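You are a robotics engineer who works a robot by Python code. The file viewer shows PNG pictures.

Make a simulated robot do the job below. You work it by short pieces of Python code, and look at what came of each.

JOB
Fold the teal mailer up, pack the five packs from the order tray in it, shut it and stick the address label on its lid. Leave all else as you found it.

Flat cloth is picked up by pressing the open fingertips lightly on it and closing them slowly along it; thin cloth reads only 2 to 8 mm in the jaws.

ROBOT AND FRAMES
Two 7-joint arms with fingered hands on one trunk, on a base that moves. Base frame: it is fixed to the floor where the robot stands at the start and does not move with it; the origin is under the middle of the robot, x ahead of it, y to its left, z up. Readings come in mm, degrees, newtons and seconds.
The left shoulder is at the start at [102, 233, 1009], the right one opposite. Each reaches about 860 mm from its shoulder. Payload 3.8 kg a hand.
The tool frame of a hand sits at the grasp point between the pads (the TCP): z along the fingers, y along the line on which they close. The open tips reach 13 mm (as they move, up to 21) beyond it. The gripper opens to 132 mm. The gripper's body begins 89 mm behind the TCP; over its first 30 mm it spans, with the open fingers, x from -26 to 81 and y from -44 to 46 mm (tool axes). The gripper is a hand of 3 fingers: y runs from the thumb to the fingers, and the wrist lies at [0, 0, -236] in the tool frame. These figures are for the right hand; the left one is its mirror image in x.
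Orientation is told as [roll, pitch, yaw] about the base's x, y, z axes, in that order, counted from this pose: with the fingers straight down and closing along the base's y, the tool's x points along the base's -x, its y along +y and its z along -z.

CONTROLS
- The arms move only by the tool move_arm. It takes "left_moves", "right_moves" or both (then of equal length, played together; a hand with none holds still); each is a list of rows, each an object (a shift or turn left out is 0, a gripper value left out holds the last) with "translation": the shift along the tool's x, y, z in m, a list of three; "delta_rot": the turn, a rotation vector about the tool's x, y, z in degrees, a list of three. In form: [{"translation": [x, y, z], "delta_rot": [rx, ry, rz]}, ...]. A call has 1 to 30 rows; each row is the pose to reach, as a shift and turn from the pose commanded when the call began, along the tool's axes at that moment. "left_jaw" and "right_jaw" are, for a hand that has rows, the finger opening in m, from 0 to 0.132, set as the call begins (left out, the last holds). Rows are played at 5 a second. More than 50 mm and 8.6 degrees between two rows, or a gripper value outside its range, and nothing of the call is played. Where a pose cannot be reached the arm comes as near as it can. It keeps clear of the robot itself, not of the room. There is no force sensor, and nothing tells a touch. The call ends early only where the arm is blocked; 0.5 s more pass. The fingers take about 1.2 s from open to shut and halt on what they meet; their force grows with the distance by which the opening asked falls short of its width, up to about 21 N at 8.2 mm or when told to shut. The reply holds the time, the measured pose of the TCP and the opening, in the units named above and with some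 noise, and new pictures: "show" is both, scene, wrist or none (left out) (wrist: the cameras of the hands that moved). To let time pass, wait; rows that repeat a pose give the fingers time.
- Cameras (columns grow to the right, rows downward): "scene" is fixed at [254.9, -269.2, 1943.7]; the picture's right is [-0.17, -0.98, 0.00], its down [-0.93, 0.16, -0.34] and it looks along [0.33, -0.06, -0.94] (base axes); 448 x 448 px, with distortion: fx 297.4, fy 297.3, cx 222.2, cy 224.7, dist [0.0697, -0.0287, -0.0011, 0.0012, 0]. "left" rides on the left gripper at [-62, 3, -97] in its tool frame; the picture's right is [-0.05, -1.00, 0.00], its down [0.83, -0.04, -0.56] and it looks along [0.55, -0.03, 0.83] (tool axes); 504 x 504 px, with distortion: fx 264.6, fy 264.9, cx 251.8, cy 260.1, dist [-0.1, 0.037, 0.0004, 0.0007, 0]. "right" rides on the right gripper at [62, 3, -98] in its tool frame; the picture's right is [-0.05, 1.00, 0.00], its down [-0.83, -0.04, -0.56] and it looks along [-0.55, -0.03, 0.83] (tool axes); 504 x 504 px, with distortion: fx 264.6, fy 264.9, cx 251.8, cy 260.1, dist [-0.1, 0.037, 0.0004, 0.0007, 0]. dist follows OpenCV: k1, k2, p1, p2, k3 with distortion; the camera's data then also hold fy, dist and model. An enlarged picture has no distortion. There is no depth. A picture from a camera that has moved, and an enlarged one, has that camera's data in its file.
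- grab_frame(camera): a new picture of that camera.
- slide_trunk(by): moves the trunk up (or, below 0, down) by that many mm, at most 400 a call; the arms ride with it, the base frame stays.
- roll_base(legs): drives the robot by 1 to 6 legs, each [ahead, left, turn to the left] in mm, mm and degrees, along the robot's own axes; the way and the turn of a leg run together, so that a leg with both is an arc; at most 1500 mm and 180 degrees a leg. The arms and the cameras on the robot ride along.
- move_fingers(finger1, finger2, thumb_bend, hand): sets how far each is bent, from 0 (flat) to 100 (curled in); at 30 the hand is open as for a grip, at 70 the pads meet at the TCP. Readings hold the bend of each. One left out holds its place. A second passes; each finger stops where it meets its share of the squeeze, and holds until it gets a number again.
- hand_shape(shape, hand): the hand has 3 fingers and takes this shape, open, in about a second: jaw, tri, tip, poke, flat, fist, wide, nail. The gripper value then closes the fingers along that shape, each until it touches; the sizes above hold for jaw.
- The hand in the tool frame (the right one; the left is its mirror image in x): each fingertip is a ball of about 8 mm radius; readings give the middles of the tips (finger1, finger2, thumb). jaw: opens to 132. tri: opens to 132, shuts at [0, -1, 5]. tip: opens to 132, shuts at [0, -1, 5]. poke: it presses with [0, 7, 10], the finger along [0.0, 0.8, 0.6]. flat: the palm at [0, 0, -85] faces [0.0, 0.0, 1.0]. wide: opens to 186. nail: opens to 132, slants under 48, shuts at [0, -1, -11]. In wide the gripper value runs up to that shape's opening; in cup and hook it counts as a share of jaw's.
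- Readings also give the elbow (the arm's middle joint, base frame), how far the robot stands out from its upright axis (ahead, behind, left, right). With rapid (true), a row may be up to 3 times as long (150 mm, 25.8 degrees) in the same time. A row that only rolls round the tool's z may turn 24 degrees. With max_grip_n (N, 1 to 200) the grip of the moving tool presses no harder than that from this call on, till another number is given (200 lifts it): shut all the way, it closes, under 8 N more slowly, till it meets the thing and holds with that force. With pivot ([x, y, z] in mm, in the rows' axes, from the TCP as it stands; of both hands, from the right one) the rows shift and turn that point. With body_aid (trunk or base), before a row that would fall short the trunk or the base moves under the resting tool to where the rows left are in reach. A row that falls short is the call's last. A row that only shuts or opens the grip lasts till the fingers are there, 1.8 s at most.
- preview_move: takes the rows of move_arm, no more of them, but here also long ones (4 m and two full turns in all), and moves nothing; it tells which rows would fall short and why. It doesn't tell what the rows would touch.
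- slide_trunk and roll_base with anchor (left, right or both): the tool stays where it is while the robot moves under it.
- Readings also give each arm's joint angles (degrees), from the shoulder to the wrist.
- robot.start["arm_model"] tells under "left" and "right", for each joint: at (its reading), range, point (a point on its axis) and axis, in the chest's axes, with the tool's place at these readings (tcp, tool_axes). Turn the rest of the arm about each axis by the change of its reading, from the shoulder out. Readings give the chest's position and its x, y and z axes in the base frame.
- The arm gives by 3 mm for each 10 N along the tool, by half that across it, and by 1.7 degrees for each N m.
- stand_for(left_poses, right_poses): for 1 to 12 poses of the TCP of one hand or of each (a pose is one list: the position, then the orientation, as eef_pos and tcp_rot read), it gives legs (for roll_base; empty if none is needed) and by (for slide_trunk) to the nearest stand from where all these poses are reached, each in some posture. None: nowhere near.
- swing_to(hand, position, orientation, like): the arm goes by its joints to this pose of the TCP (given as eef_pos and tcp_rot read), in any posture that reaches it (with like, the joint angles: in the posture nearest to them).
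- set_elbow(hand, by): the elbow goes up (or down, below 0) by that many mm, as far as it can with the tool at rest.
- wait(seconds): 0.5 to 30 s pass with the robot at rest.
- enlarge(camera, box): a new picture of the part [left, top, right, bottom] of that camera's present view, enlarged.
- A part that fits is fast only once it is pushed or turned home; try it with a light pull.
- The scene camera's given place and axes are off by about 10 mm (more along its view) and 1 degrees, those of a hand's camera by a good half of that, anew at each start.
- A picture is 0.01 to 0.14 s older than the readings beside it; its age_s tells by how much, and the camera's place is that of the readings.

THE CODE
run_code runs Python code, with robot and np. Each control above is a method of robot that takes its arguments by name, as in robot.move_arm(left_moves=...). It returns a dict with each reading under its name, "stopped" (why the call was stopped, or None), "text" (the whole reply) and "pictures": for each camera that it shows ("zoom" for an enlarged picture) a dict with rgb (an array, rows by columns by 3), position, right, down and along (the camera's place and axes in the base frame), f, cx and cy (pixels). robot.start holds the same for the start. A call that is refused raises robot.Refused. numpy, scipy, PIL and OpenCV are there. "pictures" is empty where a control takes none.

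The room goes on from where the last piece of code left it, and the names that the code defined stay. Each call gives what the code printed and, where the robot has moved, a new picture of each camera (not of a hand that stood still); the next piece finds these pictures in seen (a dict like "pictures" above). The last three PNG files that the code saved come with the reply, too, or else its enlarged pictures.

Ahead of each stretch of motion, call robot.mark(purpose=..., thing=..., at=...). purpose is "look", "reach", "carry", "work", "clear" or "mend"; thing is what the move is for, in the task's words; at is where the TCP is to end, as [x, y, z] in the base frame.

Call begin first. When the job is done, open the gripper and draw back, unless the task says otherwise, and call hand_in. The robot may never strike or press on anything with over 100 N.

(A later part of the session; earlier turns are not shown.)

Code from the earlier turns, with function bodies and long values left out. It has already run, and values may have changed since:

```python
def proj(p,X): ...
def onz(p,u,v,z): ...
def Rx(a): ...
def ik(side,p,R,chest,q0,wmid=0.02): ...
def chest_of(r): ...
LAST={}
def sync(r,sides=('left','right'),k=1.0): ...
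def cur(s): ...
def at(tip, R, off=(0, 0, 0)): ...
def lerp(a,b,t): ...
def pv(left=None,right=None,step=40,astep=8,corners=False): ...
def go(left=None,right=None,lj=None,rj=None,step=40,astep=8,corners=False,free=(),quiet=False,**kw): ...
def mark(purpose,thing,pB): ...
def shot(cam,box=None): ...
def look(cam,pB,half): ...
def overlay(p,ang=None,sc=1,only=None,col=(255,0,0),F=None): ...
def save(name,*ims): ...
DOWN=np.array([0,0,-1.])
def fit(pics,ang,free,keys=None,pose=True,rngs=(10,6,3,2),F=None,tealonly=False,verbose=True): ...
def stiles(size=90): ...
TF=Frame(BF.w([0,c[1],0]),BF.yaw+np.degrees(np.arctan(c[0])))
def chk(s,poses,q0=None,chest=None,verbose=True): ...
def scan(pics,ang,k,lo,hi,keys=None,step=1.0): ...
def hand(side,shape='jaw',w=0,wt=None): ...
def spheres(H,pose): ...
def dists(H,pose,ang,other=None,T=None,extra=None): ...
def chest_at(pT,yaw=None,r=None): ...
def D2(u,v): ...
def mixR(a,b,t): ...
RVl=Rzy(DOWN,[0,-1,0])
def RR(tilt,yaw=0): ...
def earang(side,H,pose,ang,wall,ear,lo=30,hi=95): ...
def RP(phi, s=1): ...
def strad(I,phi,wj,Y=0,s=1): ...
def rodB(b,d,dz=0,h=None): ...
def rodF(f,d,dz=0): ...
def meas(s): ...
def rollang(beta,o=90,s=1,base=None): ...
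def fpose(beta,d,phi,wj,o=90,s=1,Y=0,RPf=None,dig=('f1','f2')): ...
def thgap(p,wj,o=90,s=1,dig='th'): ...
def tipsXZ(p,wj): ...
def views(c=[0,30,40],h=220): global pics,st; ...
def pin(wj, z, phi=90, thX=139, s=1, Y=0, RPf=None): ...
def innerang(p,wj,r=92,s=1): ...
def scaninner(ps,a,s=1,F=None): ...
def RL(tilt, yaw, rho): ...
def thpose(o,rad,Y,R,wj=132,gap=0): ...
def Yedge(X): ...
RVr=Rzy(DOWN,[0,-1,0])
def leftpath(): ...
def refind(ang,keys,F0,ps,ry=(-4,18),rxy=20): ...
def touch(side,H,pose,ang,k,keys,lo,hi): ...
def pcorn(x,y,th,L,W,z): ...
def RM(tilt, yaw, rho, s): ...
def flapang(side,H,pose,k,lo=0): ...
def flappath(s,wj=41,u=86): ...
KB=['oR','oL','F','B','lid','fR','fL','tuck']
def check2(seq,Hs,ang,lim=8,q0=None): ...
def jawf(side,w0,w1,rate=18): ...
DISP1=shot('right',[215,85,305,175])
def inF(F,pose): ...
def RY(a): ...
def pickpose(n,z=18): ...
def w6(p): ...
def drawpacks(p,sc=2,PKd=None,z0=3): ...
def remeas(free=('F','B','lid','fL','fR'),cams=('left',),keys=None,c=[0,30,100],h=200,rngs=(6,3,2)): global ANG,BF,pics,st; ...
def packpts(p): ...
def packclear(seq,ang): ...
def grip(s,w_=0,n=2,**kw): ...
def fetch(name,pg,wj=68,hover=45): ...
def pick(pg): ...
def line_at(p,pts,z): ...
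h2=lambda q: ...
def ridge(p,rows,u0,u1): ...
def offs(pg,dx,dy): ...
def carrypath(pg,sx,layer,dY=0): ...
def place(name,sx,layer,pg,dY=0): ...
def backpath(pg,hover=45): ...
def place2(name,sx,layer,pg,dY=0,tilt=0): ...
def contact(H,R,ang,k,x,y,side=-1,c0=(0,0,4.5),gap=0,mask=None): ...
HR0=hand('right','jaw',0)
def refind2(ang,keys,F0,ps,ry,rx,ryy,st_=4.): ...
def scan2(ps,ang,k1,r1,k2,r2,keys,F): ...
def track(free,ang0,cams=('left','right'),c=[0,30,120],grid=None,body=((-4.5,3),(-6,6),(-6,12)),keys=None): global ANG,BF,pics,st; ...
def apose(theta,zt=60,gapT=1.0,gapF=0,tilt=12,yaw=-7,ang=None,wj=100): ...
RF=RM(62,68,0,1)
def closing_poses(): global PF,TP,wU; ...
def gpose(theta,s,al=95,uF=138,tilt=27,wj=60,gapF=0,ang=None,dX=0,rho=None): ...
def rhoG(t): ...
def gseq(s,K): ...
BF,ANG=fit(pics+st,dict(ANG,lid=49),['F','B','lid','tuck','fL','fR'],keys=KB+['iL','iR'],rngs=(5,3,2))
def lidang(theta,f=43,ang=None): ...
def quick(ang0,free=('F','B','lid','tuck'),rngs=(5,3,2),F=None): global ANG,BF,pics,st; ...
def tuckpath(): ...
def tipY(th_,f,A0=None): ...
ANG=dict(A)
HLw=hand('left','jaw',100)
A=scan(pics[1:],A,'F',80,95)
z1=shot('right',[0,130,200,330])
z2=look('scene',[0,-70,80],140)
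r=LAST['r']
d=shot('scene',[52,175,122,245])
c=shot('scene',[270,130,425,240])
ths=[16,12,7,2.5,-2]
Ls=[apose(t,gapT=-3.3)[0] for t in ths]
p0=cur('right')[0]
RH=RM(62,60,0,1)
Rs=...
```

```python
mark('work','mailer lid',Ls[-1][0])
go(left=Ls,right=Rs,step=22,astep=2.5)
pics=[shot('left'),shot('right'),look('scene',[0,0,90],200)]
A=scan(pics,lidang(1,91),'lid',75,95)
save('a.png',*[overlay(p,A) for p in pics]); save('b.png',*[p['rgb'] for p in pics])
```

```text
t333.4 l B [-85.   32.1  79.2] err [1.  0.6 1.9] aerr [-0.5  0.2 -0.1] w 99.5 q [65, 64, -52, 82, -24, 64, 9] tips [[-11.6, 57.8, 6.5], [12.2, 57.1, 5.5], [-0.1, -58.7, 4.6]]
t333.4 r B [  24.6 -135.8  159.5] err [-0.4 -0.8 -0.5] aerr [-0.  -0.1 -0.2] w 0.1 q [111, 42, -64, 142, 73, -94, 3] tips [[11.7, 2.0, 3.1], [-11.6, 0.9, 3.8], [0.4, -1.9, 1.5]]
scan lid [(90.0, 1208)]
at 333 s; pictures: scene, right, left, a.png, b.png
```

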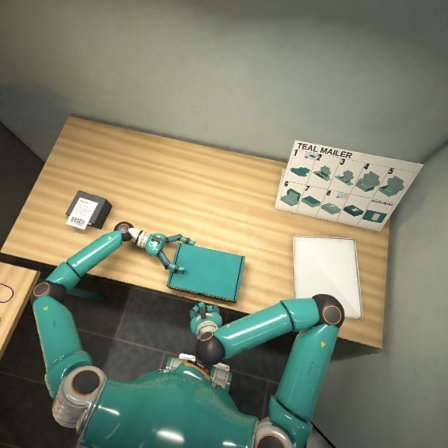

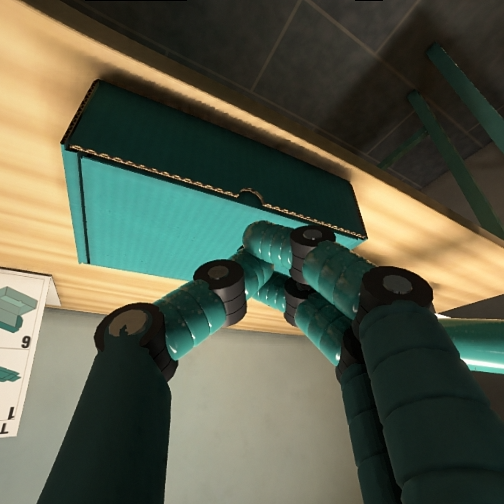

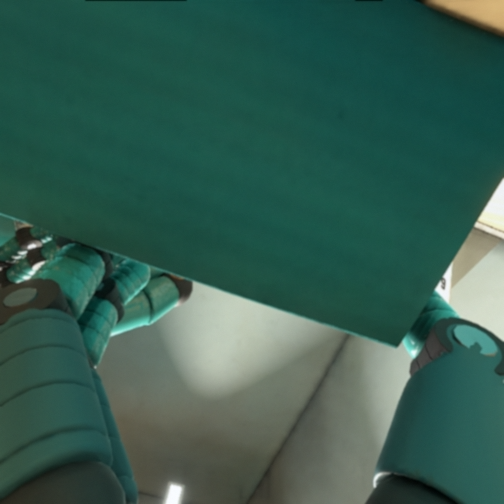

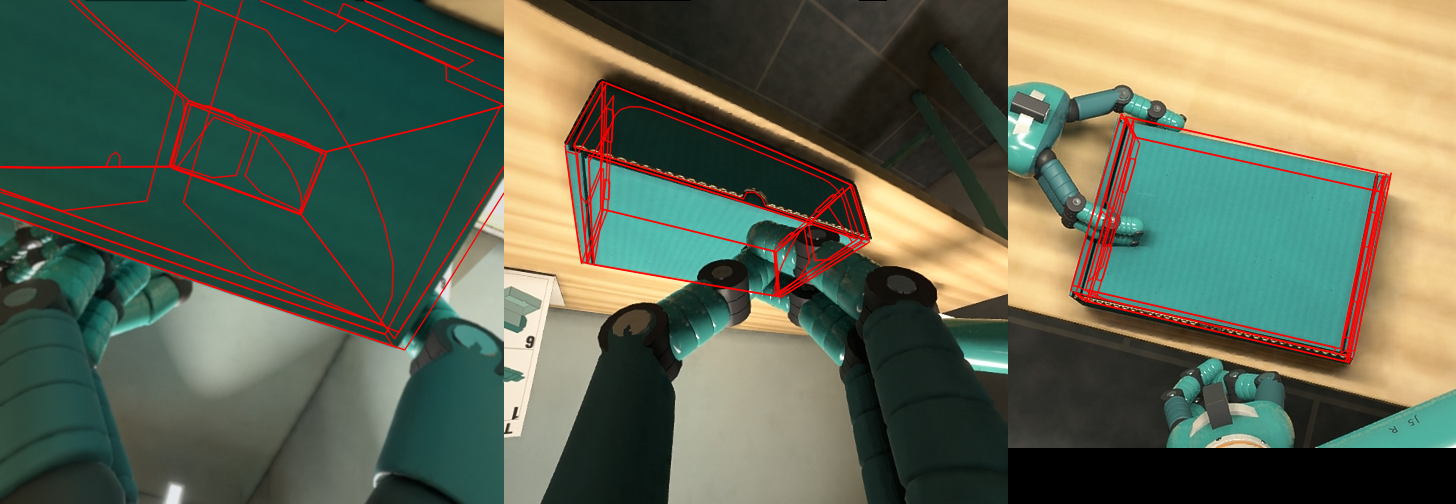

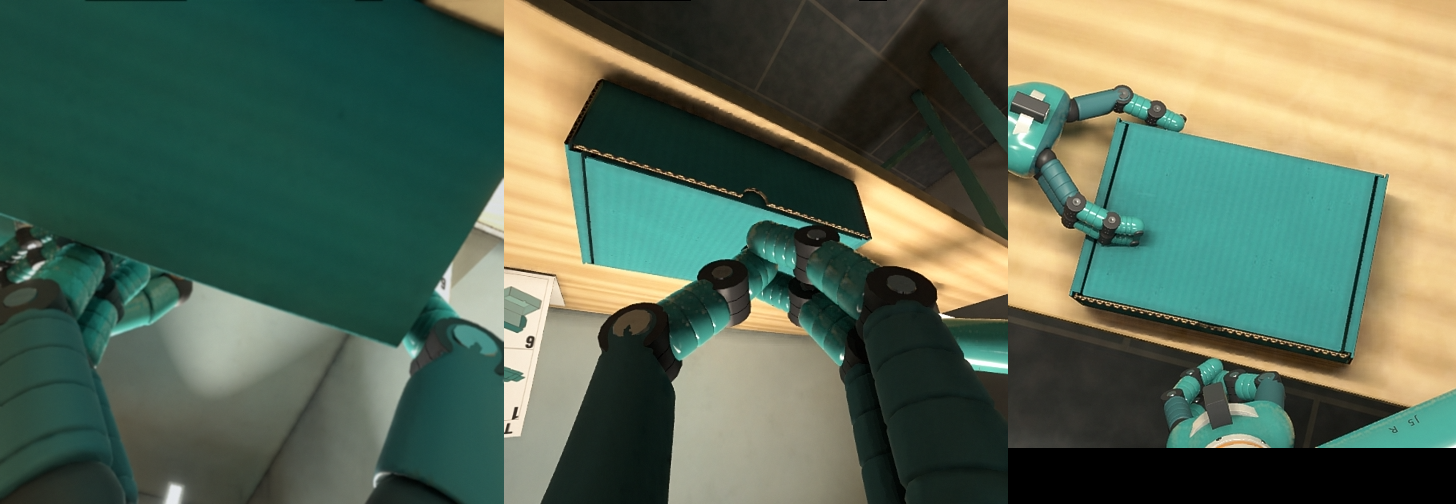

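```python
quick(dict(A,F=88,tuck=90),free=('F','B','lid'))
d=shot('scene',[52,175,122,245]); DISP2=d
import cv2
from PIL import Image
print({k:(v if k!='rgb' else v.shape) for k,v in d.items()})
print({k:(v if k!='rgb' else v.shape) for k,v in DISP1.items()})
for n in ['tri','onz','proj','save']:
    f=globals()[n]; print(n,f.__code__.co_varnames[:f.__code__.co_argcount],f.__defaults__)
save('a.png',shot('right',[50,70,230,250])['rgb'],shot('right',[200,110,380,290])['rgb'])
save('b.png',cv2.resize(d['rgb'],None,fx=2,fy=2,interpolation=cv2.INTER_CUBIC))
save('c.png',cv2.resize(DISP1['rgb'][250:350,90:420],None,fx=4,fy=4,interpolation=cv2.INTER_CUBIC))
```

```text
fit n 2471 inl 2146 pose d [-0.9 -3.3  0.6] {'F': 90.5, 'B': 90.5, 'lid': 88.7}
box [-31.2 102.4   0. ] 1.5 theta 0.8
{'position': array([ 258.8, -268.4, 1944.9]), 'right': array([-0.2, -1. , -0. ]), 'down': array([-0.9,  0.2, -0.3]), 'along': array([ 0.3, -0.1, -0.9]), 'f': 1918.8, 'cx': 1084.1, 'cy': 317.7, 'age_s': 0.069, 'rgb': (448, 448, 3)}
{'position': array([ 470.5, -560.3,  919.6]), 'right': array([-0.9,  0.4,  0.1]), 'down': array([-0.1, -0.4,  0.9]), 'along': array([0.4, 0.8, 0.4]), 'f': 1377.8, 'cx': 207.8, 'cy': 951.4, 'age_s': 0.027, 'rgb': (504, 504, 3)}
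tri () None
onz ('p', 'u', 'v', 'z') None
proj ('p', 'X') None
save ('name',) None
at 333 s; pictures: a.png, b.png, c.png
```

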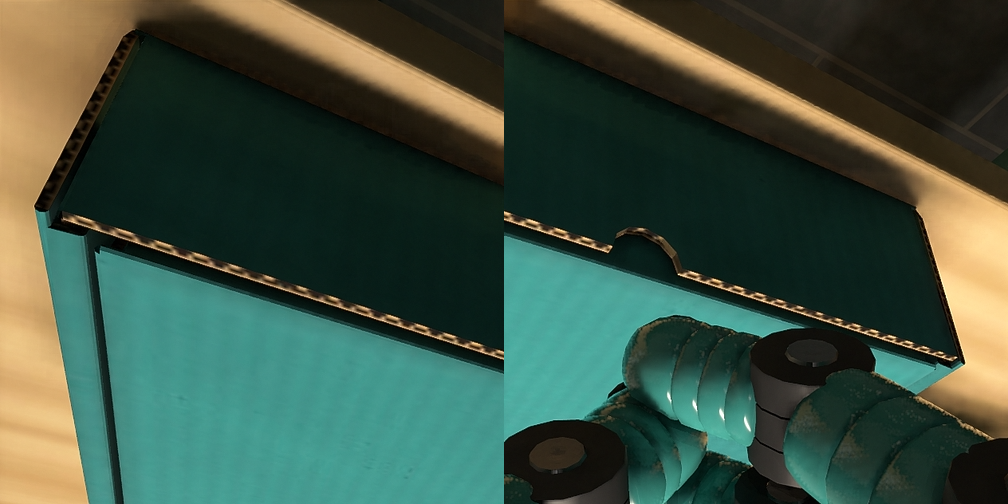

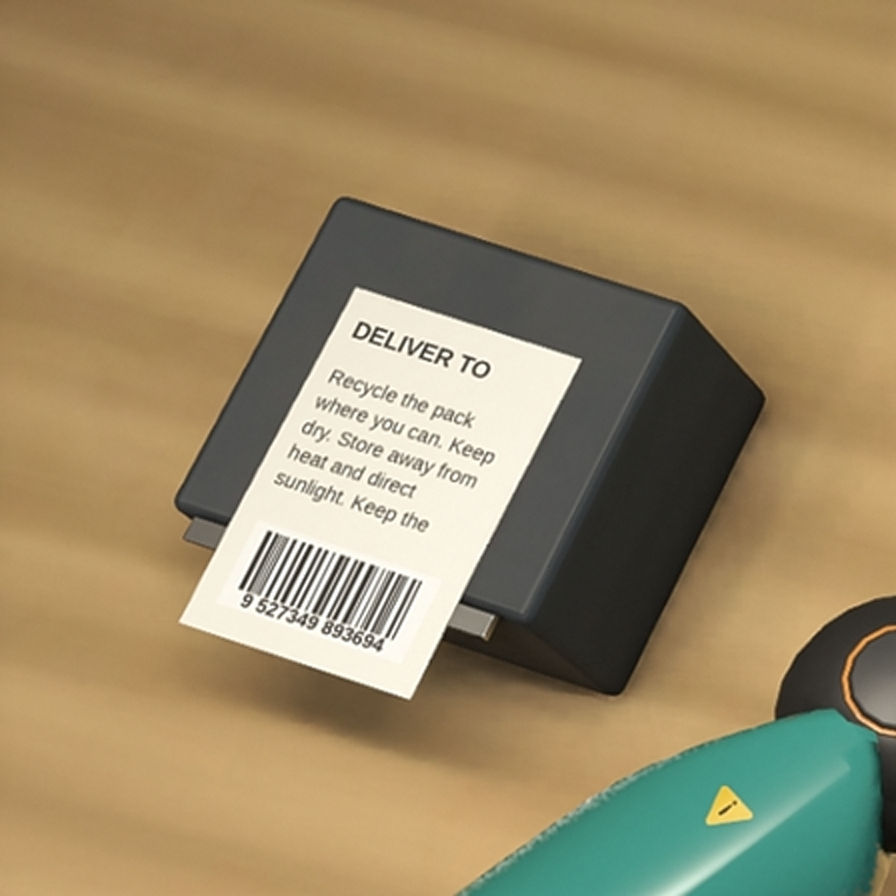

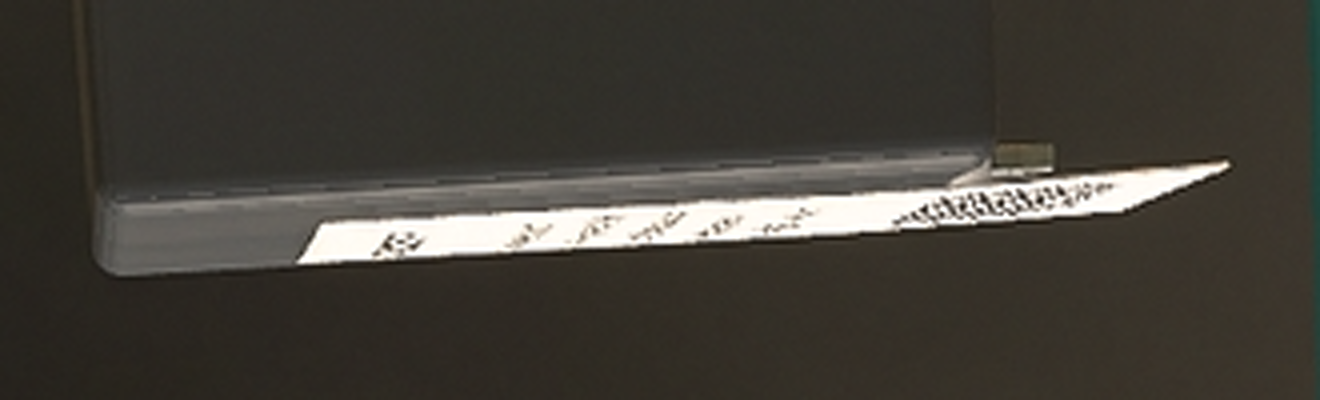

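```python
def rayw(p,u,v):
    d=p['along']+p['right']*(u-p['cx'])/p['f']+p['down']*(v-p['cy'])/p['f']; return np.array(p['position']),d/np.linalg.norm(d)
def tri2(*rays):
    M=np.zeros((3,3));b=np.zeros(3)
    for o,d in rays: P=np.eye(3)-np.outer(d,d); M+=P; b+=P@o
    X=np.linalg.solve(M,b); return X,[round(float(np.linalg.norm(np.cross(X-o,d))),1) for o,d in rays]
S={'TL':(355,288),'TR':(582,359),'BR':(411,700),'BL':(179,622)}
D1={'TL':(297,265),'TR':(320,222),'BR':(1229,162),'BL':(1125,210)}
LB={}
for k in S:
    X,e=tri2(rayw(DISP2,S[k][0]/2-.25,S[k][1]/2-.25),rayw(DISP1,90+D1[k][0]/4-.375,250+D1[k][1]/4-.375)); LB[k]=X; print(k,TF.b(X).round(1),e)
for a,b in (('TL','TR'),('BL','BR'),('TL','BL'),('TR','BR')): print(a,b,np.linalg.norm(LB[a]-LB[b]).round(1))
def onzT(p,u,v,z):
    o,d=rayw(p,u,v); zz=TF.O[2]+z; return TF.b(o+d*(zz-o[2])/d[2])
for nm,(u,v),z in (('topTL',(340,195),73),('topTR',(684,301),73),('topBR',(527,620),73),('topBL',(172,507),73),('botTR',(766,398),0),('botBR',(622,697),0),('plateR',(487,641),71),('plateL',(184,540),71)):
    print(nm,onzT(DISP2,u/2,v/2,z).round(1))
for k in S: print(k,onzT(DISP2,S[k][0]/2-.25,S[k][1]/2-.25,74).round(1))
r=LAST['r']; print(r['robot x, y, heading'],r['chest position'],r['chest axes'],r['trunk travel left (down, up)'],r['stands out'])
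print(TF.O,TF.yaw, TF.b(np.array(r['chest position'])))
```

```text
TL [-584.2  267.8   72.3] [1.4, 1.4]
TR [-508.1  261.7   71.8] [0.8, 0.8]
BR [-517.2  147.4   70.4] [0.9, 0.9]
BL [-593.2  153.6   71.1] [0.8, 0.8]
TL TR 76.4
BL BR 76.2
TL BL 114.5
TR BR 114.7
topTL [-600.1  294.3   73. ]
topTR [-484.   285.8   73. ]
topBR [-491.6  177.3   73. ]
topBL [-608.4  185.8   73. ]
botTR [-483.7  284.9    0. ]
botBR [-491.4  178.     0. ]
plateR [-501.7  168.8   71. ]
plateL [-601.9  177.3   71. ]
TL [-582.9  265.8   74. ]
TR [-506.8  260.1   74. ]
BR [-515.   145.7   74. ]
BL [-591.1  152.2   74. ]
[24.0, -90.9, -24.2] [51.0, -102.9, 1110.9] [[0.8447, -0.3751, -0.3819], [0.406, 0.9139, 0.0002], [0.3489, -0.1552, 0.9242]] [-409.0, 72.0] [588.0, 280.0, 542.0, 378.0]
[ 363.5 -236.2  802. ] -24.385905347758012 [   7.6 -339.7  308.9]
at 333 s; pictures: none, as the robot has not moved
```

```python
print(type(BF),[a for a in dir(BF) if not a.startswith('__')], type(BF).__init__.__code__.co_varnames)
am=robot.start['arm_model']['left']
print([ (j['range']) for j in am['joints']] if 'joints' in am else am.keys())
sc=shot('scene')
for nm,(u,v) in (('t2a',(40,272)),('t2b',(0,261)),('t2c',(0,355)),('t1 corner',(1,251))):
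    print(nm,TF.b(onz(sc,u,v,802)).round())
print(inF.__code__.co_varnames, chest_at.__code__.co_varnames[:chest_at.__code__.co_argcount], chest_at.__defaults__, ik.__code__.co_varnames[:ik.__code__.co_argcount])
print(np.round(RL(0,90,90),2),np.round(RL(20,90,90),2))
Lc=np.mean([BF.b(v) for v in LB.values()],0); ax=BF.b(LB['TL'])+BF.b(LB['TR'])-BF.b(LB['BL'])-BF.b(LB['BR']); Lyaw=np.degrees(np.arctan2(ax[1],ax[0])); print(Lc,Lyaw)
u=np.array([np.cos(np.radians(Lyaw)),np.sin(np.radians(Lyaw)),0])
pin=Lc-u*(57.2-11); pin[2]=72
for rho in (90,-90):
  for dy in (0,-15,-30):
    R=RL(2,Lyaw+dy,rho); P=at(pin,R,(0,0,4.5))
    R2=Rx(-19)@RL(0,90+dy,rho); P2=at([19.5,-41,111],R2,(0,0,4.5))
    print(rho,dy); chk('left',[P,P2])
```

```text
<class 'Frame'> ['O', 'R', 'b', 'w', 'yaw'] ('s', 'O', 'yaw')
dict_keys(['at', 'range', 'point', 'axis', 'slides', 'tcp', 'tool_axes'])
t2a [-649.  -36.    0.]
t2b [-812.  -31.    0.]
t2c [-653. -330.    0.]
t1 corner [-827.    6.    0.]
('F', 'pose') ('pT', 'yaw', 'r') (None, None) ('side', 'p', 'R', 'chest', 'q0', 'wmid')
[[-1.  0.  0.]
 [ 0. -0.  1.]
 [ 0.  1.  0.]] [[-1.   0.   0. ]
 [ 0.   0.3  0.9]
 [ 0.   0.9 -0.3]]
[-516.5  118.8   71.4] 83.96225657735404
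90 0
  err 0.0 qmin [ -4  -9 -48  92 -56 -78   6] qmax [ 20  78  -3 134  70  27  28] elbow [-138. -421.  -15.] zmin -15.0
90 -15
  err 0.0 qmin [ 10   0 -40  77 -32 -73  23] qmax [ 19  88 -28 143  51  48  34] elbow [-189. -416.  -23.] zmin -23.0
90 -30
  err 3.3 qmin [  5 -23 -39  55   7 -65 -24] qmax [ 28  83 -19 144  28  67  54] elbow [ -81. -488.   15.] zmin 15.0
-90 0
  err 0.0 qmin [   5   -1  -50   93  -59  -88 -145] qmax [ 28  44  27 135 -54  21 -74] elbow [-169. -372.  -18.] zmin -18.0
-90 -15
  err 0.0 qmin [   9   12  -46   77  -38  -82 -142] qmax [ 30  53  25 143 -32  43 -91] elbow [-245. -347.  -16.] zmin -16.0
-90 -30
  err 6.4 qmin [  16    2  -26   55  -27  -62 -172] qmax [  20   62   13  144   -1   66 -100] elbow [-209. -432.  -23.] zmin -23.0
at 333 s; pictures: none, as the robot has not moved
```

```python
print(np.array(am['range']))
def trace(s,wps,q0=None,ch=None,n=6,show=True):
    q=np.array(LAST['r'][s+'_joint angles']) if q0 is None else q0; ch=ch or chest_of(LAST['r']); prev=wps[0]; 
    for P in wps[1:]:
        worst=0
        for t in np.linspace(0,1,n+1)[1:]:
            p=lerp(prev,P,t); q,e,w_=ik(s,BF.w(p[0]),BF.R@p[1],ch,q); worst=max(worst,e)
        if show: print('  TF',TF.b(BF.w(P[0])).round(),'q',q.round(),'err %.1f'%worst,'elbowTF',TF.b(w_).round(),'wristTF',TF.b(BF.w(P[0]-236*P[1][:,2])).round())
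        prev=P
    return q
for rho in (90,-90):
  for dy in (0,-12):
    print(rho,dy)
    R=RL(2,Lyaw+dy,rho); P=at(pin,R,(0,0,4.5)); R2=Rx(-19)@RL(0,90+dy,rho); P2=at([19.5,-41,111],R2,(0,0,4.5))
    c=cur('left')
    w=[c,(c[0]+[-15,4,25],RL(14,-7,20)),(np.array([-200,20,140.]),RL(14,15,20+(rho-20)*.3)),(np.array([-380,10,140.]),RL(10,50,20+(rho-20)*.7)),(P[0]-u*60+[0,0,10],R),P,(P[0]-u*40+[0,0,50],R),(np.array([-250,0,150.]),mixR(R,R2,.5)),(P2[0]+[0,0,30],R2),P2]
    trace('left',w)
```

```text
[[ -66.  170.]
 [ -23.  147.]
 [-147.  147.]
 [   2.  144.]
 [-164.  164.]
 [-115.  115.]
 [-172.  172.]]
90 0
  TF [-132.  139.  102.] q [ 68.  68. -55.  84. -21.  64.  13.] err 0.0 elbowTF [-478. -105.  229.] wristTF [-360.  161.  159.]
  TF [-232.  117.  140.] q [ 52.  94. -50. 103.   1.  46.  23.] err 0.0 elbowTF [-542. -208.  313.] wristTF [-451.   52.  197.]
  TF [-411.  102.  140.] q [ 31. 116. -59. 108.  60.  52.   6.] err 0.0 elbowTF [-535. -267.  413.] wristTF [-556.  -79.  181.]
  TF [-559.   97.   82.] q [ 24. 107. -66. 101.  97.  64.   2.] err 0.0 elbowTF [-550. -267.  359.] wristTF [-578. -138.   90.]
  TF [-555.  157.   72.] q [ 28.  99. -59.  94.  96.  52.   1.] err 0.0 elbowTF [-553. -257.  320.] wristTF [-573.  -78.   80.]
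  TF [-558.  117.  122.] q [ 22. 112. -60. 104. 100.  60.   4.] err 0.0 elbowTF [-543. -266.  388.] wristTF [-576. -118.  130.]
  TF [-281.   96.  150.] q [   5.   59.   -4.  144.  164.   47. -112.] err 25.3 elbowTF [-509. -340.  128.] wristTF [-287. -136.  193.]
  TF [-11.  58. 142.] q [  34.   -3.  -50.  137.  127.   94. -149.] err 40.8 elbowTF [-177. -245.  -12.] wristTF [  -5. -165.  219.]
  TF [-11.  58. 112.] q [  30.    0.  -51.  135.  127.   90. -143.] err 0.0 elbowTF [-199. -261.  -18.] wristTF [  -5. -165.  189.]
90 -12
  TF [-132.  139.  102.] q [ 68.  68. -55.  84. -21.  64.  13.] err 0.0 elbowTF [-478. -105.  229.] wristTF [-360.  161.  159.]
  TF [-232.  117.  140.] q [ 52.  94. -50. 103.   1.  46.  23.] err 0.0 elbowTF [-542. -208.  313.] wristTF [-451.   52.  197.]
  TF [-411.  102.  140.] q [ 31. 116. -59. 108.  60.  52.   6.] err 0.0 elbowTF [-535. -267.  413.] wristTF [-556.  -79.  181.]
  TF [-560.   97.   82.] q [ 23. 104. -64.  90.  78.  65.  18.] err 0.0 elbowTF [-552. -267.  345.] wristTF [-627. -129.   90.]
  TF [-556.  157.   72.] q [ 29.  96. -59.  82.  72.  55.  22.] err 0.0 elbowTF [-553. -254.  305.] wristTF [-623.  -69.   80.]
  TF [-559.  117.  122.] q [ 22. 109. -59.  92.  79.  62.  21.] err 0.0 elbowTF [-547. -266.  372.] wristTF [-626. -109.  130.]
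  TF [-281.   96.  150.] q [ -4.  84.  -0. 144. 157.  38. -82.] err 3.1 elbowTF [-556. -322.  260.] wristTF [-336. -130.  192.]
  TF [-11.  58. 142.] q [  28.   -0.  -43.  144.  144.   84. -155.] err 45.9 elbowTF [-200. -272.  -19.] wristTF [ -55. -162.  218.]
  TF [-11.  58. 112.] q [  31.   10.  -48.  142.  144.   85. -142.] err 0.0 elbowTF [-256. -248.  -17.] wristTF [ -55. -162.  188.]
-90 0
  TF [-132.  139.  102.] q [ 68.  68. -55.  84. -21.  64.  13.] err 0.0 elbowTF [-478. -105.  229.] wristTF [-360.  161.  159.]
  TF [-232.  117.  140.] q [ 40.  90. -34. 103.  -9.  47. -23.] err 0.0 elbowTF [-544. -218.  286.] wristTF [-451.   52.  197.]
  TF [-411.  102.  140.] q [-17.  78.  23. 105.  -8.  33. -67.] err 0.0 elbowTF [-553. -368.  259.] wristTF [-556.  -79.  181.]
  TF [-559.   97.   82.] q [ -9.  49.  28. 100. -33.  18. -93.] err 0.0 elbowTF [-486. -421.  121.] wristTF [-578. -138.   90.]
  TF [-555.  157.   72.] q [  2.  50.  22.  93. -39.  16. -88.] err 0.0 elbowTF [-490. -364.  105.] wristTF [-573.  -78.   80.]
  TF [-558.  117.  122.] q [ -9.  54.  29. 102. -40.  14. -80.] err 0.0 elbowTF [-504. -408.  143.] wristTF [-576. -118.  130.]
  TF [-281.   96.  150.] q [   5.   49.   -0.  144.   -8.  -45. -126.] err 25.2 elbowTF [-477. -354.   88.] wristTF [-287. -136.  193.]
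  TF [-11.  58. 142.] q [  35.   -2.  -50.  137.  -52.  -95. -148.] err 40.8 elbowTF [-180. -240.  -11.] wristTF [  -5. -165.  219.]
  TF [-11.  58. 112.] q [  32.    1.  -52.  135.  -52.  -91. -142.] err 0.0 elbowTF [-202. -254.  -17.] wristTF [  -5. -165.  189.]
-90 -12
  TF [-132.  139.  102.] q [ 68.  68. -55.  84. -21.  64.  13.] err 0.0 elbowTF [-478. -105.  229.] wristTF [-360.  161.  159.]
  TF [-232.  117.  140.] q [ 40.  90. -34. 103.  -9.  47. -23.] err 0.0 elbowTF [-544. -218.  286.] wristTF [-451.   52.  197.]
  TF [-411.  102.  140.] q [-17.  78.  23. 105.  -8.  33. -67.] err 0.0 elbowTF [-553. -368.  259.] wristTF [-556.  -79.  181.]
  TF [-560.   97.   82.] q [ -6.  53.  28.  88. -28.  37. -96.] err 0.0 elbowTF [-502. -397.  133.] wristTF [-627. -129.   90.]
  TF [-556.  157.   72.] q [  7.  53.  23.  80. -36.  37. -92.] err 0.0 elbowTF [-498. -339.  112.] wristTF [-623.  -69.   80.]
  TF [-559.  117.  122.] q [ -3.  55.  32.  91. -37.  35. -84.] err 0.0 elbowTF [-507. -383.  136.] wristTF [-626. -109.  130.]
  TF [-281.   96.  150.] q [ -4.  83.  -0. 144. -22. -38. -84.] err 3.2 elbowTF [-556. -325.  255.] wristTF [-336. -130.  192.]
  TF [-11.  58. 142.] q [  28.   -0.  -43.  144.  -36.  -84. -155.] err 44.8 elbowTF [-201. -271.  -19.] wristTF [ -55. -162.  218.]
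  TF [-11.  58. 112.] q [  33.   13.  -49.  142.  -36.  -87. -139.] err 0.0 elbowTF [-266. -233.  -12.] wristTF [ -55. -162.  188.]
at 333 s; pictures: none, as the robot has not moved
```

```python
r=LAST['r']; rb=TF.b(np.array([*r['robot x, y, heading'][:2],802])); print(rb)
for bx,by in ((8,-490),(8,-530),(60,-500)):
  ch=chest_at([bx,by])
  for rho,dy in ((-90,0),(-90,-15),(90,-15)):
    print((bx,by),rho,dy)
    R=RL(2,Lyaw+dy,rho); P=at(pin,R,(0,0,4.5)); R2=Rx(-19)@RL(0,90+dy,rho); P2=at([19.5,-41,111],R2,(0,0,4.5))
    w=[(np.array([-200,-110,140.]),RL(14,-7,20)),(np.array([-380,-30,140.]),RL(10,50,20+(rho-20)*.7)),P,(np.array([-250,30,130.]),mixR(R,R2,.5)),P2]
    trace('left',w,ch=ch,n=10)
```

```text
[   7.8 -369.2    0. ]
(8, -490) -90 0
  TF [-410.   62.  140.] q [  9.  83.   1.  93.  -8.  32. -65.] err 0.0 elbowTF [-554. -411.  250.] wristTF [-555. -119.  181.]
  TF [-555.  157.   72.] q [ 26.  56.   6.  71. -32.  16. -96.] err 0.0 elbowTF [-492. -364.  116.] wristTF [-573.  -78.   80.]
  TF [-282.  126.  130.] q [ 42.  69. -32. 122. -10. -52. -99.] err 0.0 elbowTF [-510. -307.  183.] wristTF [-288. -106.  173.]
  TF [-11.  58. 112.] q [  52.   13.  -43.  119.  -31.  -91. -129.] err 0.0 elbowTF [-243. -250.   30.] wristTF [  -5. -165.  189.]
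(8, -490) -90 -15
  TF [-410.   62.  140.] q [  9.  83.   1.  93.  -8.  32. -65.] err 0.0 elbowTF [-554. -411.  250.] wristTF [-555. -119.  181.]
  TF [-556.  157.   72.] q [  36.   59.    1.   51.  -27.   44. -101.] err 0.0 elbowTF [-494. -322.  141.] wristTF [-635.  -65.   80.]
  TF [-282.  126.  130.] q [ 40.  79. -33. 117. -14. -27. -86.] err 0.0 elbowTF [-532. -326.  229.] wristTF [-349.  -97.  171.]
  TF [-12.  58. 112.] q [  63.   37.  -55.  127.  -10.  -81. -108.] err 0.0 elbowTF [-354. -196.  108.] wristTF [ -67. -159.  187.]
(8, -490) 90 -15
  TF [-410.   62.  140.] q [ 33. 102. -43.  95.  41.  39.  25.] err 0.0 elbowTF [-548. -369.  346.] wristTF [-555. -119.  181.]
  TF [-556.  157.   72.] q [ 48.  77. -51.  52.  37.  46.  50.] err 0.0 elbowTF [-522. -304.  221.] wristTF [-635.  -65.   80.]
  TF [-282.  126.  130.] q [ 28.  48.  -0. 116.  31. -33.  22.] err 0.0 elbowTF [-461. -359.   81.] wristTF [-349.  -97.  171.]
  TF [-12.  58. 112.] q [ 41.  10. -30. 126. -17. -72.  34.] err 0.0 elbowTF [-251. -306.    2.] wristTF [ -67. -159.  187.]
(8, -530) -90 0
  TF [-410.   62.  140.] q [ 24.  84. -13.  86.  -5.  33. -65.] err 0.0 elbowTF [-548. -410.  251.] wristTF [-555. -119.  181.]
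  TF [-555.  157.   72.] q [  36.   55.    0.   61.  -29.   18. -100.] err 0.0 elbowTF [-481. -360.  123.] wristTF [-573.  -78.   80.]
  TF [-282.  126.  130.] q [ 50.  68. -38. 114.  -9. -49. -97.] err 0.0 elbowTF [-499. -318.  190.] wristTF [-288. -106.  173.]
  TF [-11.  58. 112.] q [  64.   22.  -49.  113.  -20.  -91. -116.] err 0.0 elbowTF [-276. -232.   82.] wristTF [  -5. -165.  189.]
(8, -530) -90 -15
  TF [-410.   62.  140.] q [ 24.  84. -13.  86.  -5.  33. -65.] err 0.0 elbowTF [-548. -410.  251.] wristTF [-555. -119.  181.]
  TF [-556.  157.   72.] q [  49.   58.   -9.   35.  -24.   49. -105.] err 0.0 elbowTF [-475. -305.  159.] wristTF [-635.  -65.   80.]
  TF [-282.  126.  130.] q [ 49.  77. -40. 109. -13. -24. -86.] err 0.0 elbowTF [-520. -335.  229.] wristTF [-349.  -97.  171.]
  TF [-12.  58. 112.] q [ 73.  42. -62. 120.  -5. -76. -98.] err 0.0 elbowTF [-362. -203.  160.] wristTF [ -67. -159.  187.]
(8, -530) 90 -15
  TF [-410.   62.  140.] q [ 42.  96. -45.  87.  28.  36.  36.] err 0.0 elbowTF [-547. -387.  314.] wristTF [-555. -119.  181.]
  TF [-556.  157.   72.] q [ 57.  69. -54.  35.  27.  49.  58.] err 0.0 elbowTF [-491. -297.  202.] wristTF [-635.  -65.   80.]
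  TF [-282.  126.  130.] q [ 36.  56. -11. 108.  25. -27.  35.] err 0.0 elbowTF [-479. -361.  120.] wristTF [-349.  -97.  171.]
  TF [-12.  58. 112.] q [ 48.  16. -30. 119. -12. -70.  41.] err 0.0 elbowTF [-273. -304.   25.] wristTF [ -67. -159.  187.]
(60, -500) -90 0
  TF [-410.   62.  140.] q [ 18.  91. -17.  81.  12.  43. -78.] err 0.0 elbowTF [-502. -393.  289.] wristTF [-555. -119.  181.]
  TF [-555.  157.   72.] q [  33.   61.   -2.   55.  -14.   26. -108.] err 0.0 elbowTF [-448. -342.  144.] wristTF [-573.  -78.   80.]
  TF [-282.  126.  130.] q [ 37.  74. -26. 117.  -9. -42. -96.] err 0.0 elbowTF [-473. -340.  201.] wristTF [-288. -106.  173.]
  TF [-11.  58. 112.] q [  54.   26.  -43.  125.  -22.  -91. -122.] err 0.0 elbowTF [-261. -242.   55.] wristTF [  -5. -165.  189.]
(60, -500) -90 -15
  TF [-410.   62.  140.] q [ 18.  91. -17.  81.  12.  43. -78.] err 0.0 elbowTF [-502. -393.  289.] wristTF [-555. -119.  181.]
  TF [-556.  157.   72.] q [  59.   61.  -26.   11.   -9.   65. -111.] err 2.3 elbowTF [-415. -243.  188.] wristTF [-635.  -65.   80.]
  TF [-282.  126.  130.] q [ 32.  79. -23. 110. -11. -16. -90.] err 0.0 elbowTF [-486. -357.  225.] wristTF [-349.  -97.  171.]
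  TF [-12.  58. 112.] q [  60.   46.  -51.  129.   -6.  -74. -107.] err 0.0 elbowTF [-352. -225.  125.] wristTF [ -67. -159.  187.]
(60, -500) 90 -15
  TF [-410.   62.  140.] q [ 36.  99. -46.  82.  32.  47.  35.] err 0.0 elbowTF [-497. -372.  330.] wristTF [-555. -119.  181.]
  TF [-556.  157.   72.] q [ 63.  63. -65.  11.  29.  66.  66.] err 2.2 elbowTF [-415. -243.  188.] wristTF [-635.  -65.   80.]
  TF [-282.  126.  130.] q [ 26.  56.   1. 110.  43. -25.  17.] err 0.0 elbowTF [-440. -376.  115.] wristTF [-349.  -97.  171.]
  TF [-12.  58. 112.] q [ 38.  14. -22. 128.  -8. -69.  29.] err 0.0 elbowTF [-228. -329.    0.] wristTF [ -67. -159.  187.]
at 333 s; pictures: none, as the robot has not moved
```

```python
Lc=np.mean([BF.b(v) for v in LB.values()],0); ax=BF.b(LB['TL'])+BF.b(LB['TR'])-BF.b(LB['BL'])-BF.b(LB['BR']); Lyaw=np.degrees(np.arctan2(ax[1],ax[0]))
u=np.array([np.cos(np.radians(Lyaw)),np.sin(np.radians(Lyaw)),0]); pin=Lc-u*(57.2-10); pin[2]=72
DY=-8; RPK=RL(2,Lyaw+DY,-90); PK=at(pin,RPK,(0,0,4.5))
c=cur('left'); print(c[0].round(1))
W1=[(c[0]+[-4,5,13],c[1]),(c[0]+[-40,6,32],RL(13,-5,14)),(np.array([-175,32,125.]),RL(13,3,6))]
W2=[(np.array([-280,15,130.]),RL(11,27,-25)),(np.array([-420,0,105.]),RL(6,56,-66)),(PK[0]-u*62+[12,0,6],mixR(RL(6,56,-66),RPK,.85)),(PK[0]-u*32,RPK)]
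prev=c
for P in W1+W2[:1]:
    for t in (.25,.5,.75,1):
        p=lerp(prev,P,t); D,nm=dists(HLw,p,ANG); print(p[0].round(),{k:(round(float(d.min()),1),str(nm[np.argmin(d)])) for k,d in D.items() if d.min()<14 and k in('B','oL','lid','rL','table','F')})
    prev=P
trace('left',[c]+W1+W2+[PK])
H30=hand('left','jaw',30); print('lowest',(spheres(H30,PK)[:,2]-H30[1]).min())
pv(left=W1+W2)
```

```text
[-84.7  35.7  77.3]
[-86.  37.  81.] {'B': (2.0, 'thT'), 'oL': (4.0, 'th1'), 'rL': (4.3, 'f11'), 'lid': (-2.0, 'f1T')}
[-87.  38.  84.] {'B': (3.3, 'thT'), 'oL': (5.4, 'th1'), 'rL': (7.4, 'f11'), 'lid': (1.3, 'f1T')}
[-88.  39.  87.] {'B': (4.5, 'thT'), 'oL': (7.2, 'th1'), 'rL': (10.0, 'f12'), 'lid': (4.6, 'f1T')}
[-89.  41.  90.] {'B': (5.8, 'thT'), 'oL': (9.0, 'th1'), 'rL': (12.4, 'th1'), 'lid': (6.2, 'thT')}
[-98.  41.  95.] {'B': (6.5, 'thT'), 'oL': (10.0, 'th1'), 'rL': (12.5, 'th2'), 'lid': (6.5, 'thT')}
[-107.   41.  100.] {'B': (8.6, 'thT'), 'oL': (10.3, 'th2'), 'rL': (13.4, 'th2'), 'lid': (8.6, 'thT')}
[-116.   41.  105.] {'B': (11.9, 'thT'), 'oL': (13.5, 'th2'), 'lid': (11.9, 'thT')}
[-125.   42.  109.] {}
[-137.   39.  113.] {}
[-150.   37.  117.] {}
[-162.   34.  121.] {}
[-175.   32.  125.] {}
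[-201.   28.  126.] {}
[-228.   24.  128.] {}
[-254.   19.  129.] {}
[-280.   15.  130.] {}
  TF [-121.  141.   90.] q [ 67.  65. -55.  81. -21.  65.   8.] err 0.0 elbowTF [-468. -100.  213.] wristTF [-351.  165.  139.]
  TF [-157.  141.  109.] q [ 66.  71. -55.  83. -18.  65.   5.] err 0.0 elbowTF [-489. -116.  237.] wristTF [-387.  155.  162.]
  TF [-207.  130.  125.] q [ 58.  81. -50.  90. -12.  60.  -5.] err 0.0 elbowTF [-521. -162.  263.] wristTF [-436.  112.  178.]
  TF [-312.  110.  130.] q [ 22.  99. -28. 101.  16.  47. -57.] err 0.0 elbowTF [-552. -256.  326.] wristTF [-515.   -0.  175.]
  TF [-451.   91.  105.] q [  -2.  110.  -33.  101.   67.   59. -136.] err 0.0 elbowTF [-544. -267.  380.] wristTF [-577. -107.  130.]
  TF [-548.   95.   78.] q [ -17.   72.   12.   92.   28.   33. -134.] err 0.0 elbowTF [-544. -389.  229.] wristTF [-611. -133.   91.]
  TF [-558.  124.   72.] q [  -4.   56.   21.   88.  -17.   28. -105.] err 0.0 elbowTF [-510. -382.  140.] wristTF [-609. -106.   80.]
  TF [-555.  156.   72.] q [  4.  54.  21.  85. -29.  28. -96.] err 0.0 elbowTF [-503. -352.  121.] wristTF [-607.  -74.   80.]
lowest 13.58408141739519
17 rows: every row is in reach
left fingertips at the last pose, as now bent (base frame): [[718.0, 228.0, 818.0], [702.0, 209.0, 818.0], [712.0, 217.0, 934.0]]
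at 333 s; pictures: scene
```

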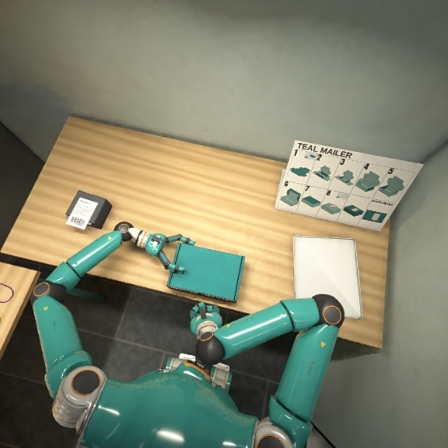

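```python
mark('clear','mailer lid',W1[-1][0])
go(left=W1,step=25)
pics=[shot('left'),shot('right'),look('scene',[0,0,90],200)]; st=stiles()
BF0=BF
F_,A_=fit(pics+st,ANG,['F','B','lid'],keys=KB+['iL','iR'],rngs=(5,3,2)); print('box',TF.b(F_.O).round(1),round(F_.yaw-TF.yaw,1),'theta %.1f'%(180-A_['B']-A_['lid']))
save('a.png',*[overlay(p,A_,F=F_) for p in pics])
save('b.png',shot('right',[50,70,230,250])['rgb'],shot('right',[200,110,380,290])['rgb'])
```

```text
t334.9 l B [-173.1   30.8  127.3] err [ 1.9 -1.2  2.3] aerr [ 0.   0.4 -0.1] w 98.8 q [55, 80, -44, 91, -16, 61, -2] tips [[-12.0, 57.5, 4.1], [12.2, 57.1, 5.5], [-0.1, -58.7, 4.6]]
fit n 2744 inl 2312 pose d [-0.2 -0.5  0.1] {'F': 88.6, 'B': 90.2, 'lid': 89.5}
box [-31.4 101.9   0. ] 1.6 theta 0.3
at 335 s; pictures: scene, left, a.png, b.png
```

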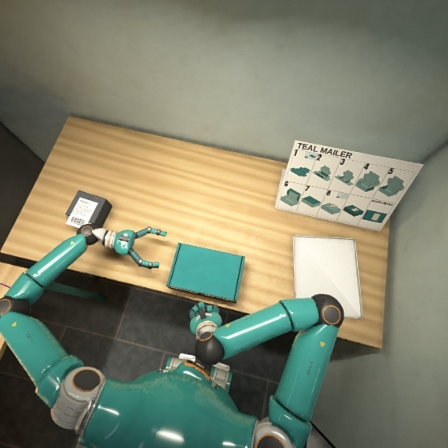

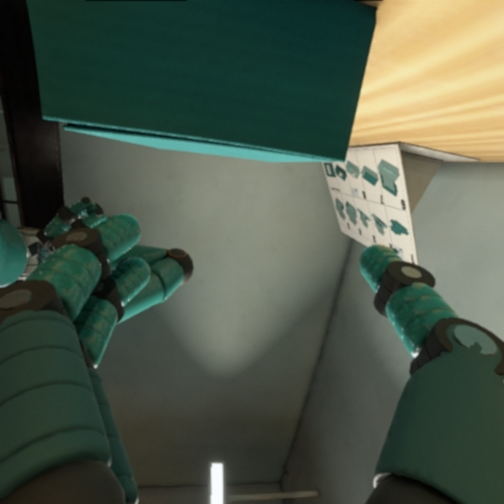

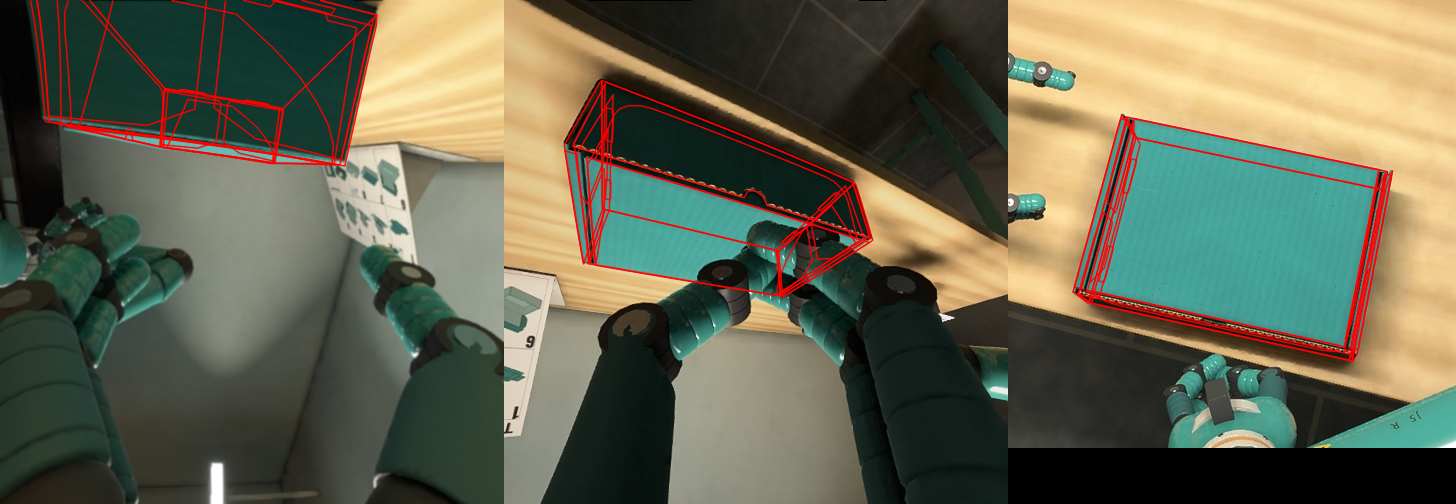

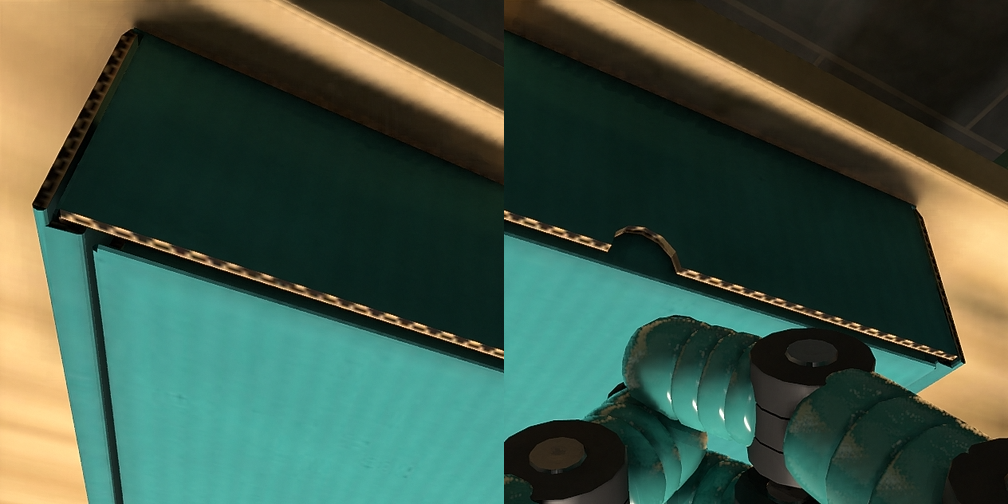

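```python
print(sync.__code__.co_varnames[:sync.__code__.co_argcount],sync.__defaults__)
sync(LAST['r']); print(cur('left')[0].round(1),cur('right')[0].round(1))
mark('reach','address label',PK[0])
go(left=W2,lj=30)
pl=shot('left'); z=look('left',pin+u*20,60); d=shot('scene',[52,175,122,245])
save('a.png',pl['rgb'],z['rgb'],d['rgb'])
```

```text
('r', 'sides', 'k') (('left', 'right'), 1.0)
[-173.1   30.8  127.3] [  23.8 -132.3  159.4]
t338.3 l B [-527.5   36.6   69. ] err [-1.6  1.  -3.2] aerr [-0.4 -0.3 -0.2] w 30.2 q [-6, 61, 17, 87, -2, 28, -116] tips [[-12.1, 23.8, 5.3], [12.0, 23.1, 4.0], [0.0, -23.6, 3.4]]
at 338 s; pictures: scene, left, a.png
```

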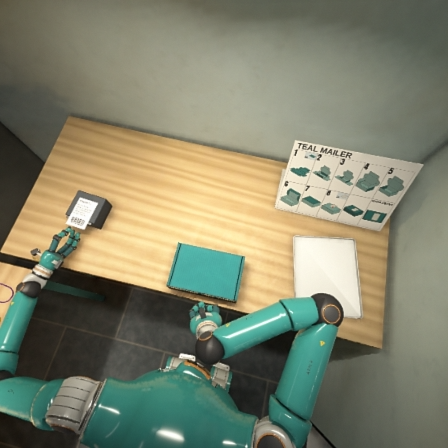

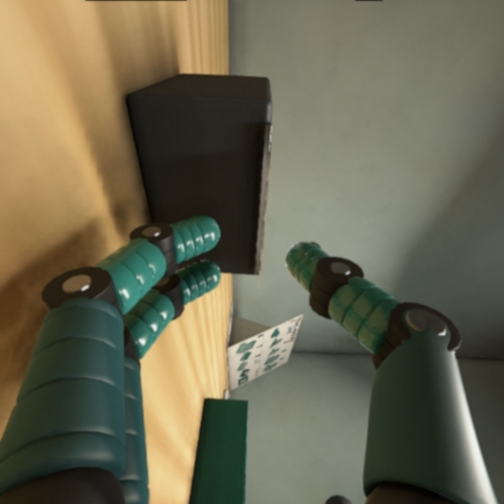

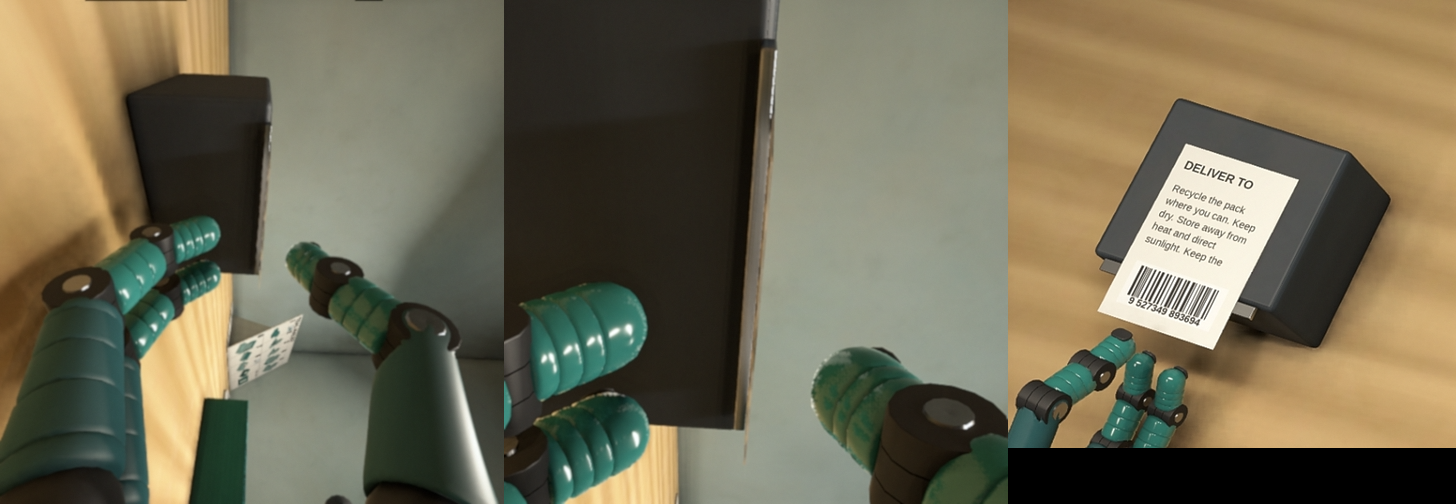

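```python
X,e=tri2(rayw(z,241,463),rayw(d,411/2-.25,700/2-.25)); print('BR',BF.b(X).round(1),e, 'old',BF.b(LB['BR']).round(1))
o,dd_=rayw(z,241,463); t=(LB['BR']-o)@dd_; print('left ray at BR',BF.b(o+dd_*t).round(1),'cam',BF.b(o).round(1))
print(proj(z,LB['BR']),proj(z,LB['BL']))
m=meas('left'); tips=np.array(LAST['r']['left_fingertips'])
for tp in tips:
    Xw=BF.w(m[0]+m[1]@tp); print(BF.b(Xw).round(1),np.round(proj(z,Xw),1),np.round(proj(d,Xw),1))
z2=shot('left',[235,150,295,290]) if False else look('left',BF.b(LB['BL']),14); z3=look('left',BF.b(LB['BR']),14)
save('a.png',z2['rgb'],z3['rgb']); print(proj(z2,LB['BL']),proj(z3,LB['BR']))
```

```text
BR [-483.6   56.6   72.6] [0.5, 0.5] old [-484.6   57.7   70.4]
left ray at BR [-484.1   56.8   72.8] cam [-615.2  -40.2   67.4]
[[231.8 458.1]] [[261.3 152. ]]
[-538.    43.7   44.9] [[ 97.5 327.4]] [[131.6 365.4]]
[-515.    36.6   45.8] [[107.4 442.9]] [[162.6 383.7]]
[-526.6   40.9   92.4] [[361.  401.8]] [[109.8 348.3]]
[[251.8 261. ]] [[256.5 255. ]]
at 338 s; pictures: a.png
```

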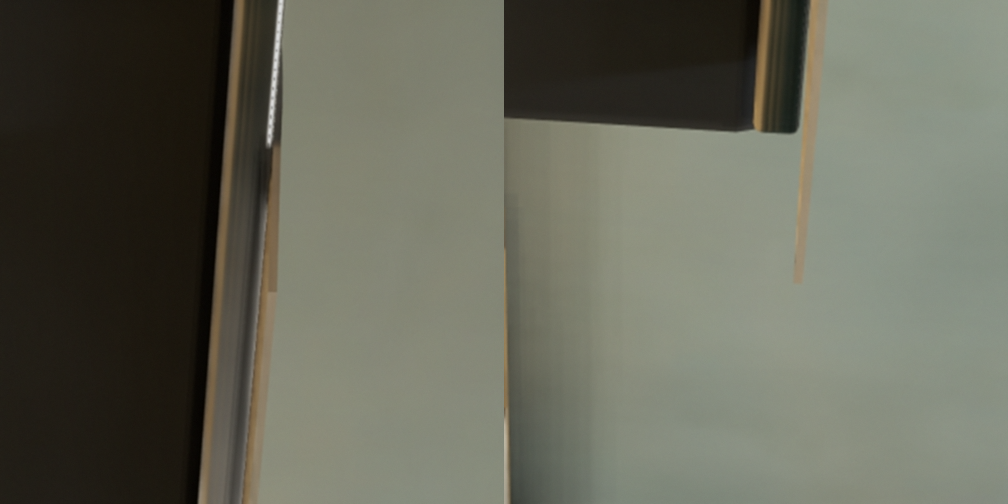

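```python
sync(LAST['r'],('left',))
pin=pin+[0.5,-0.5,0]; pin[2]=72.6; PK=at(pin,RPK,(0,0,4.5))
go(left=[(PK[0]-u*15,RPK),PK],step=18)
m=meas('left'); tips=np.array(LAST['r']['left_fingertips'])
for tp in tips:
    q=m[0]+m[1]@tp; print(q.round(1),'depth %.1f lateral %.1f'%((q-Lc)@u+57.2,(q-Lc)@np.array([u[1],-u[0],0])))
z=look('left',pin,40); d=shot('scene',[52,175,122,245]); save('a.png',z['rgb'],d['rgb'])
```

```text
t339.2 l B [-522.2   69.2   71.4] err [-0.2  2.3 -1.4] aerr [ 0.  -0.2  0.4] w 30.2 q [0, 62, 14, 85, -3, 25, -115] tips [[-12.1, 23.8, 5.3], [12.0, 23.1, 4.0], [0.0, -23.6, 3.4]]
[-532.8   76.5   47.4] depth 13.4 lateral -11.8
[-509.7   69.5   48.2] depth 9.0 lateral 11.9
[-521.3   73.3   94.9] depth 11.5 lateral -0.0
at 339 s; pictures: scene, left, a.png
```

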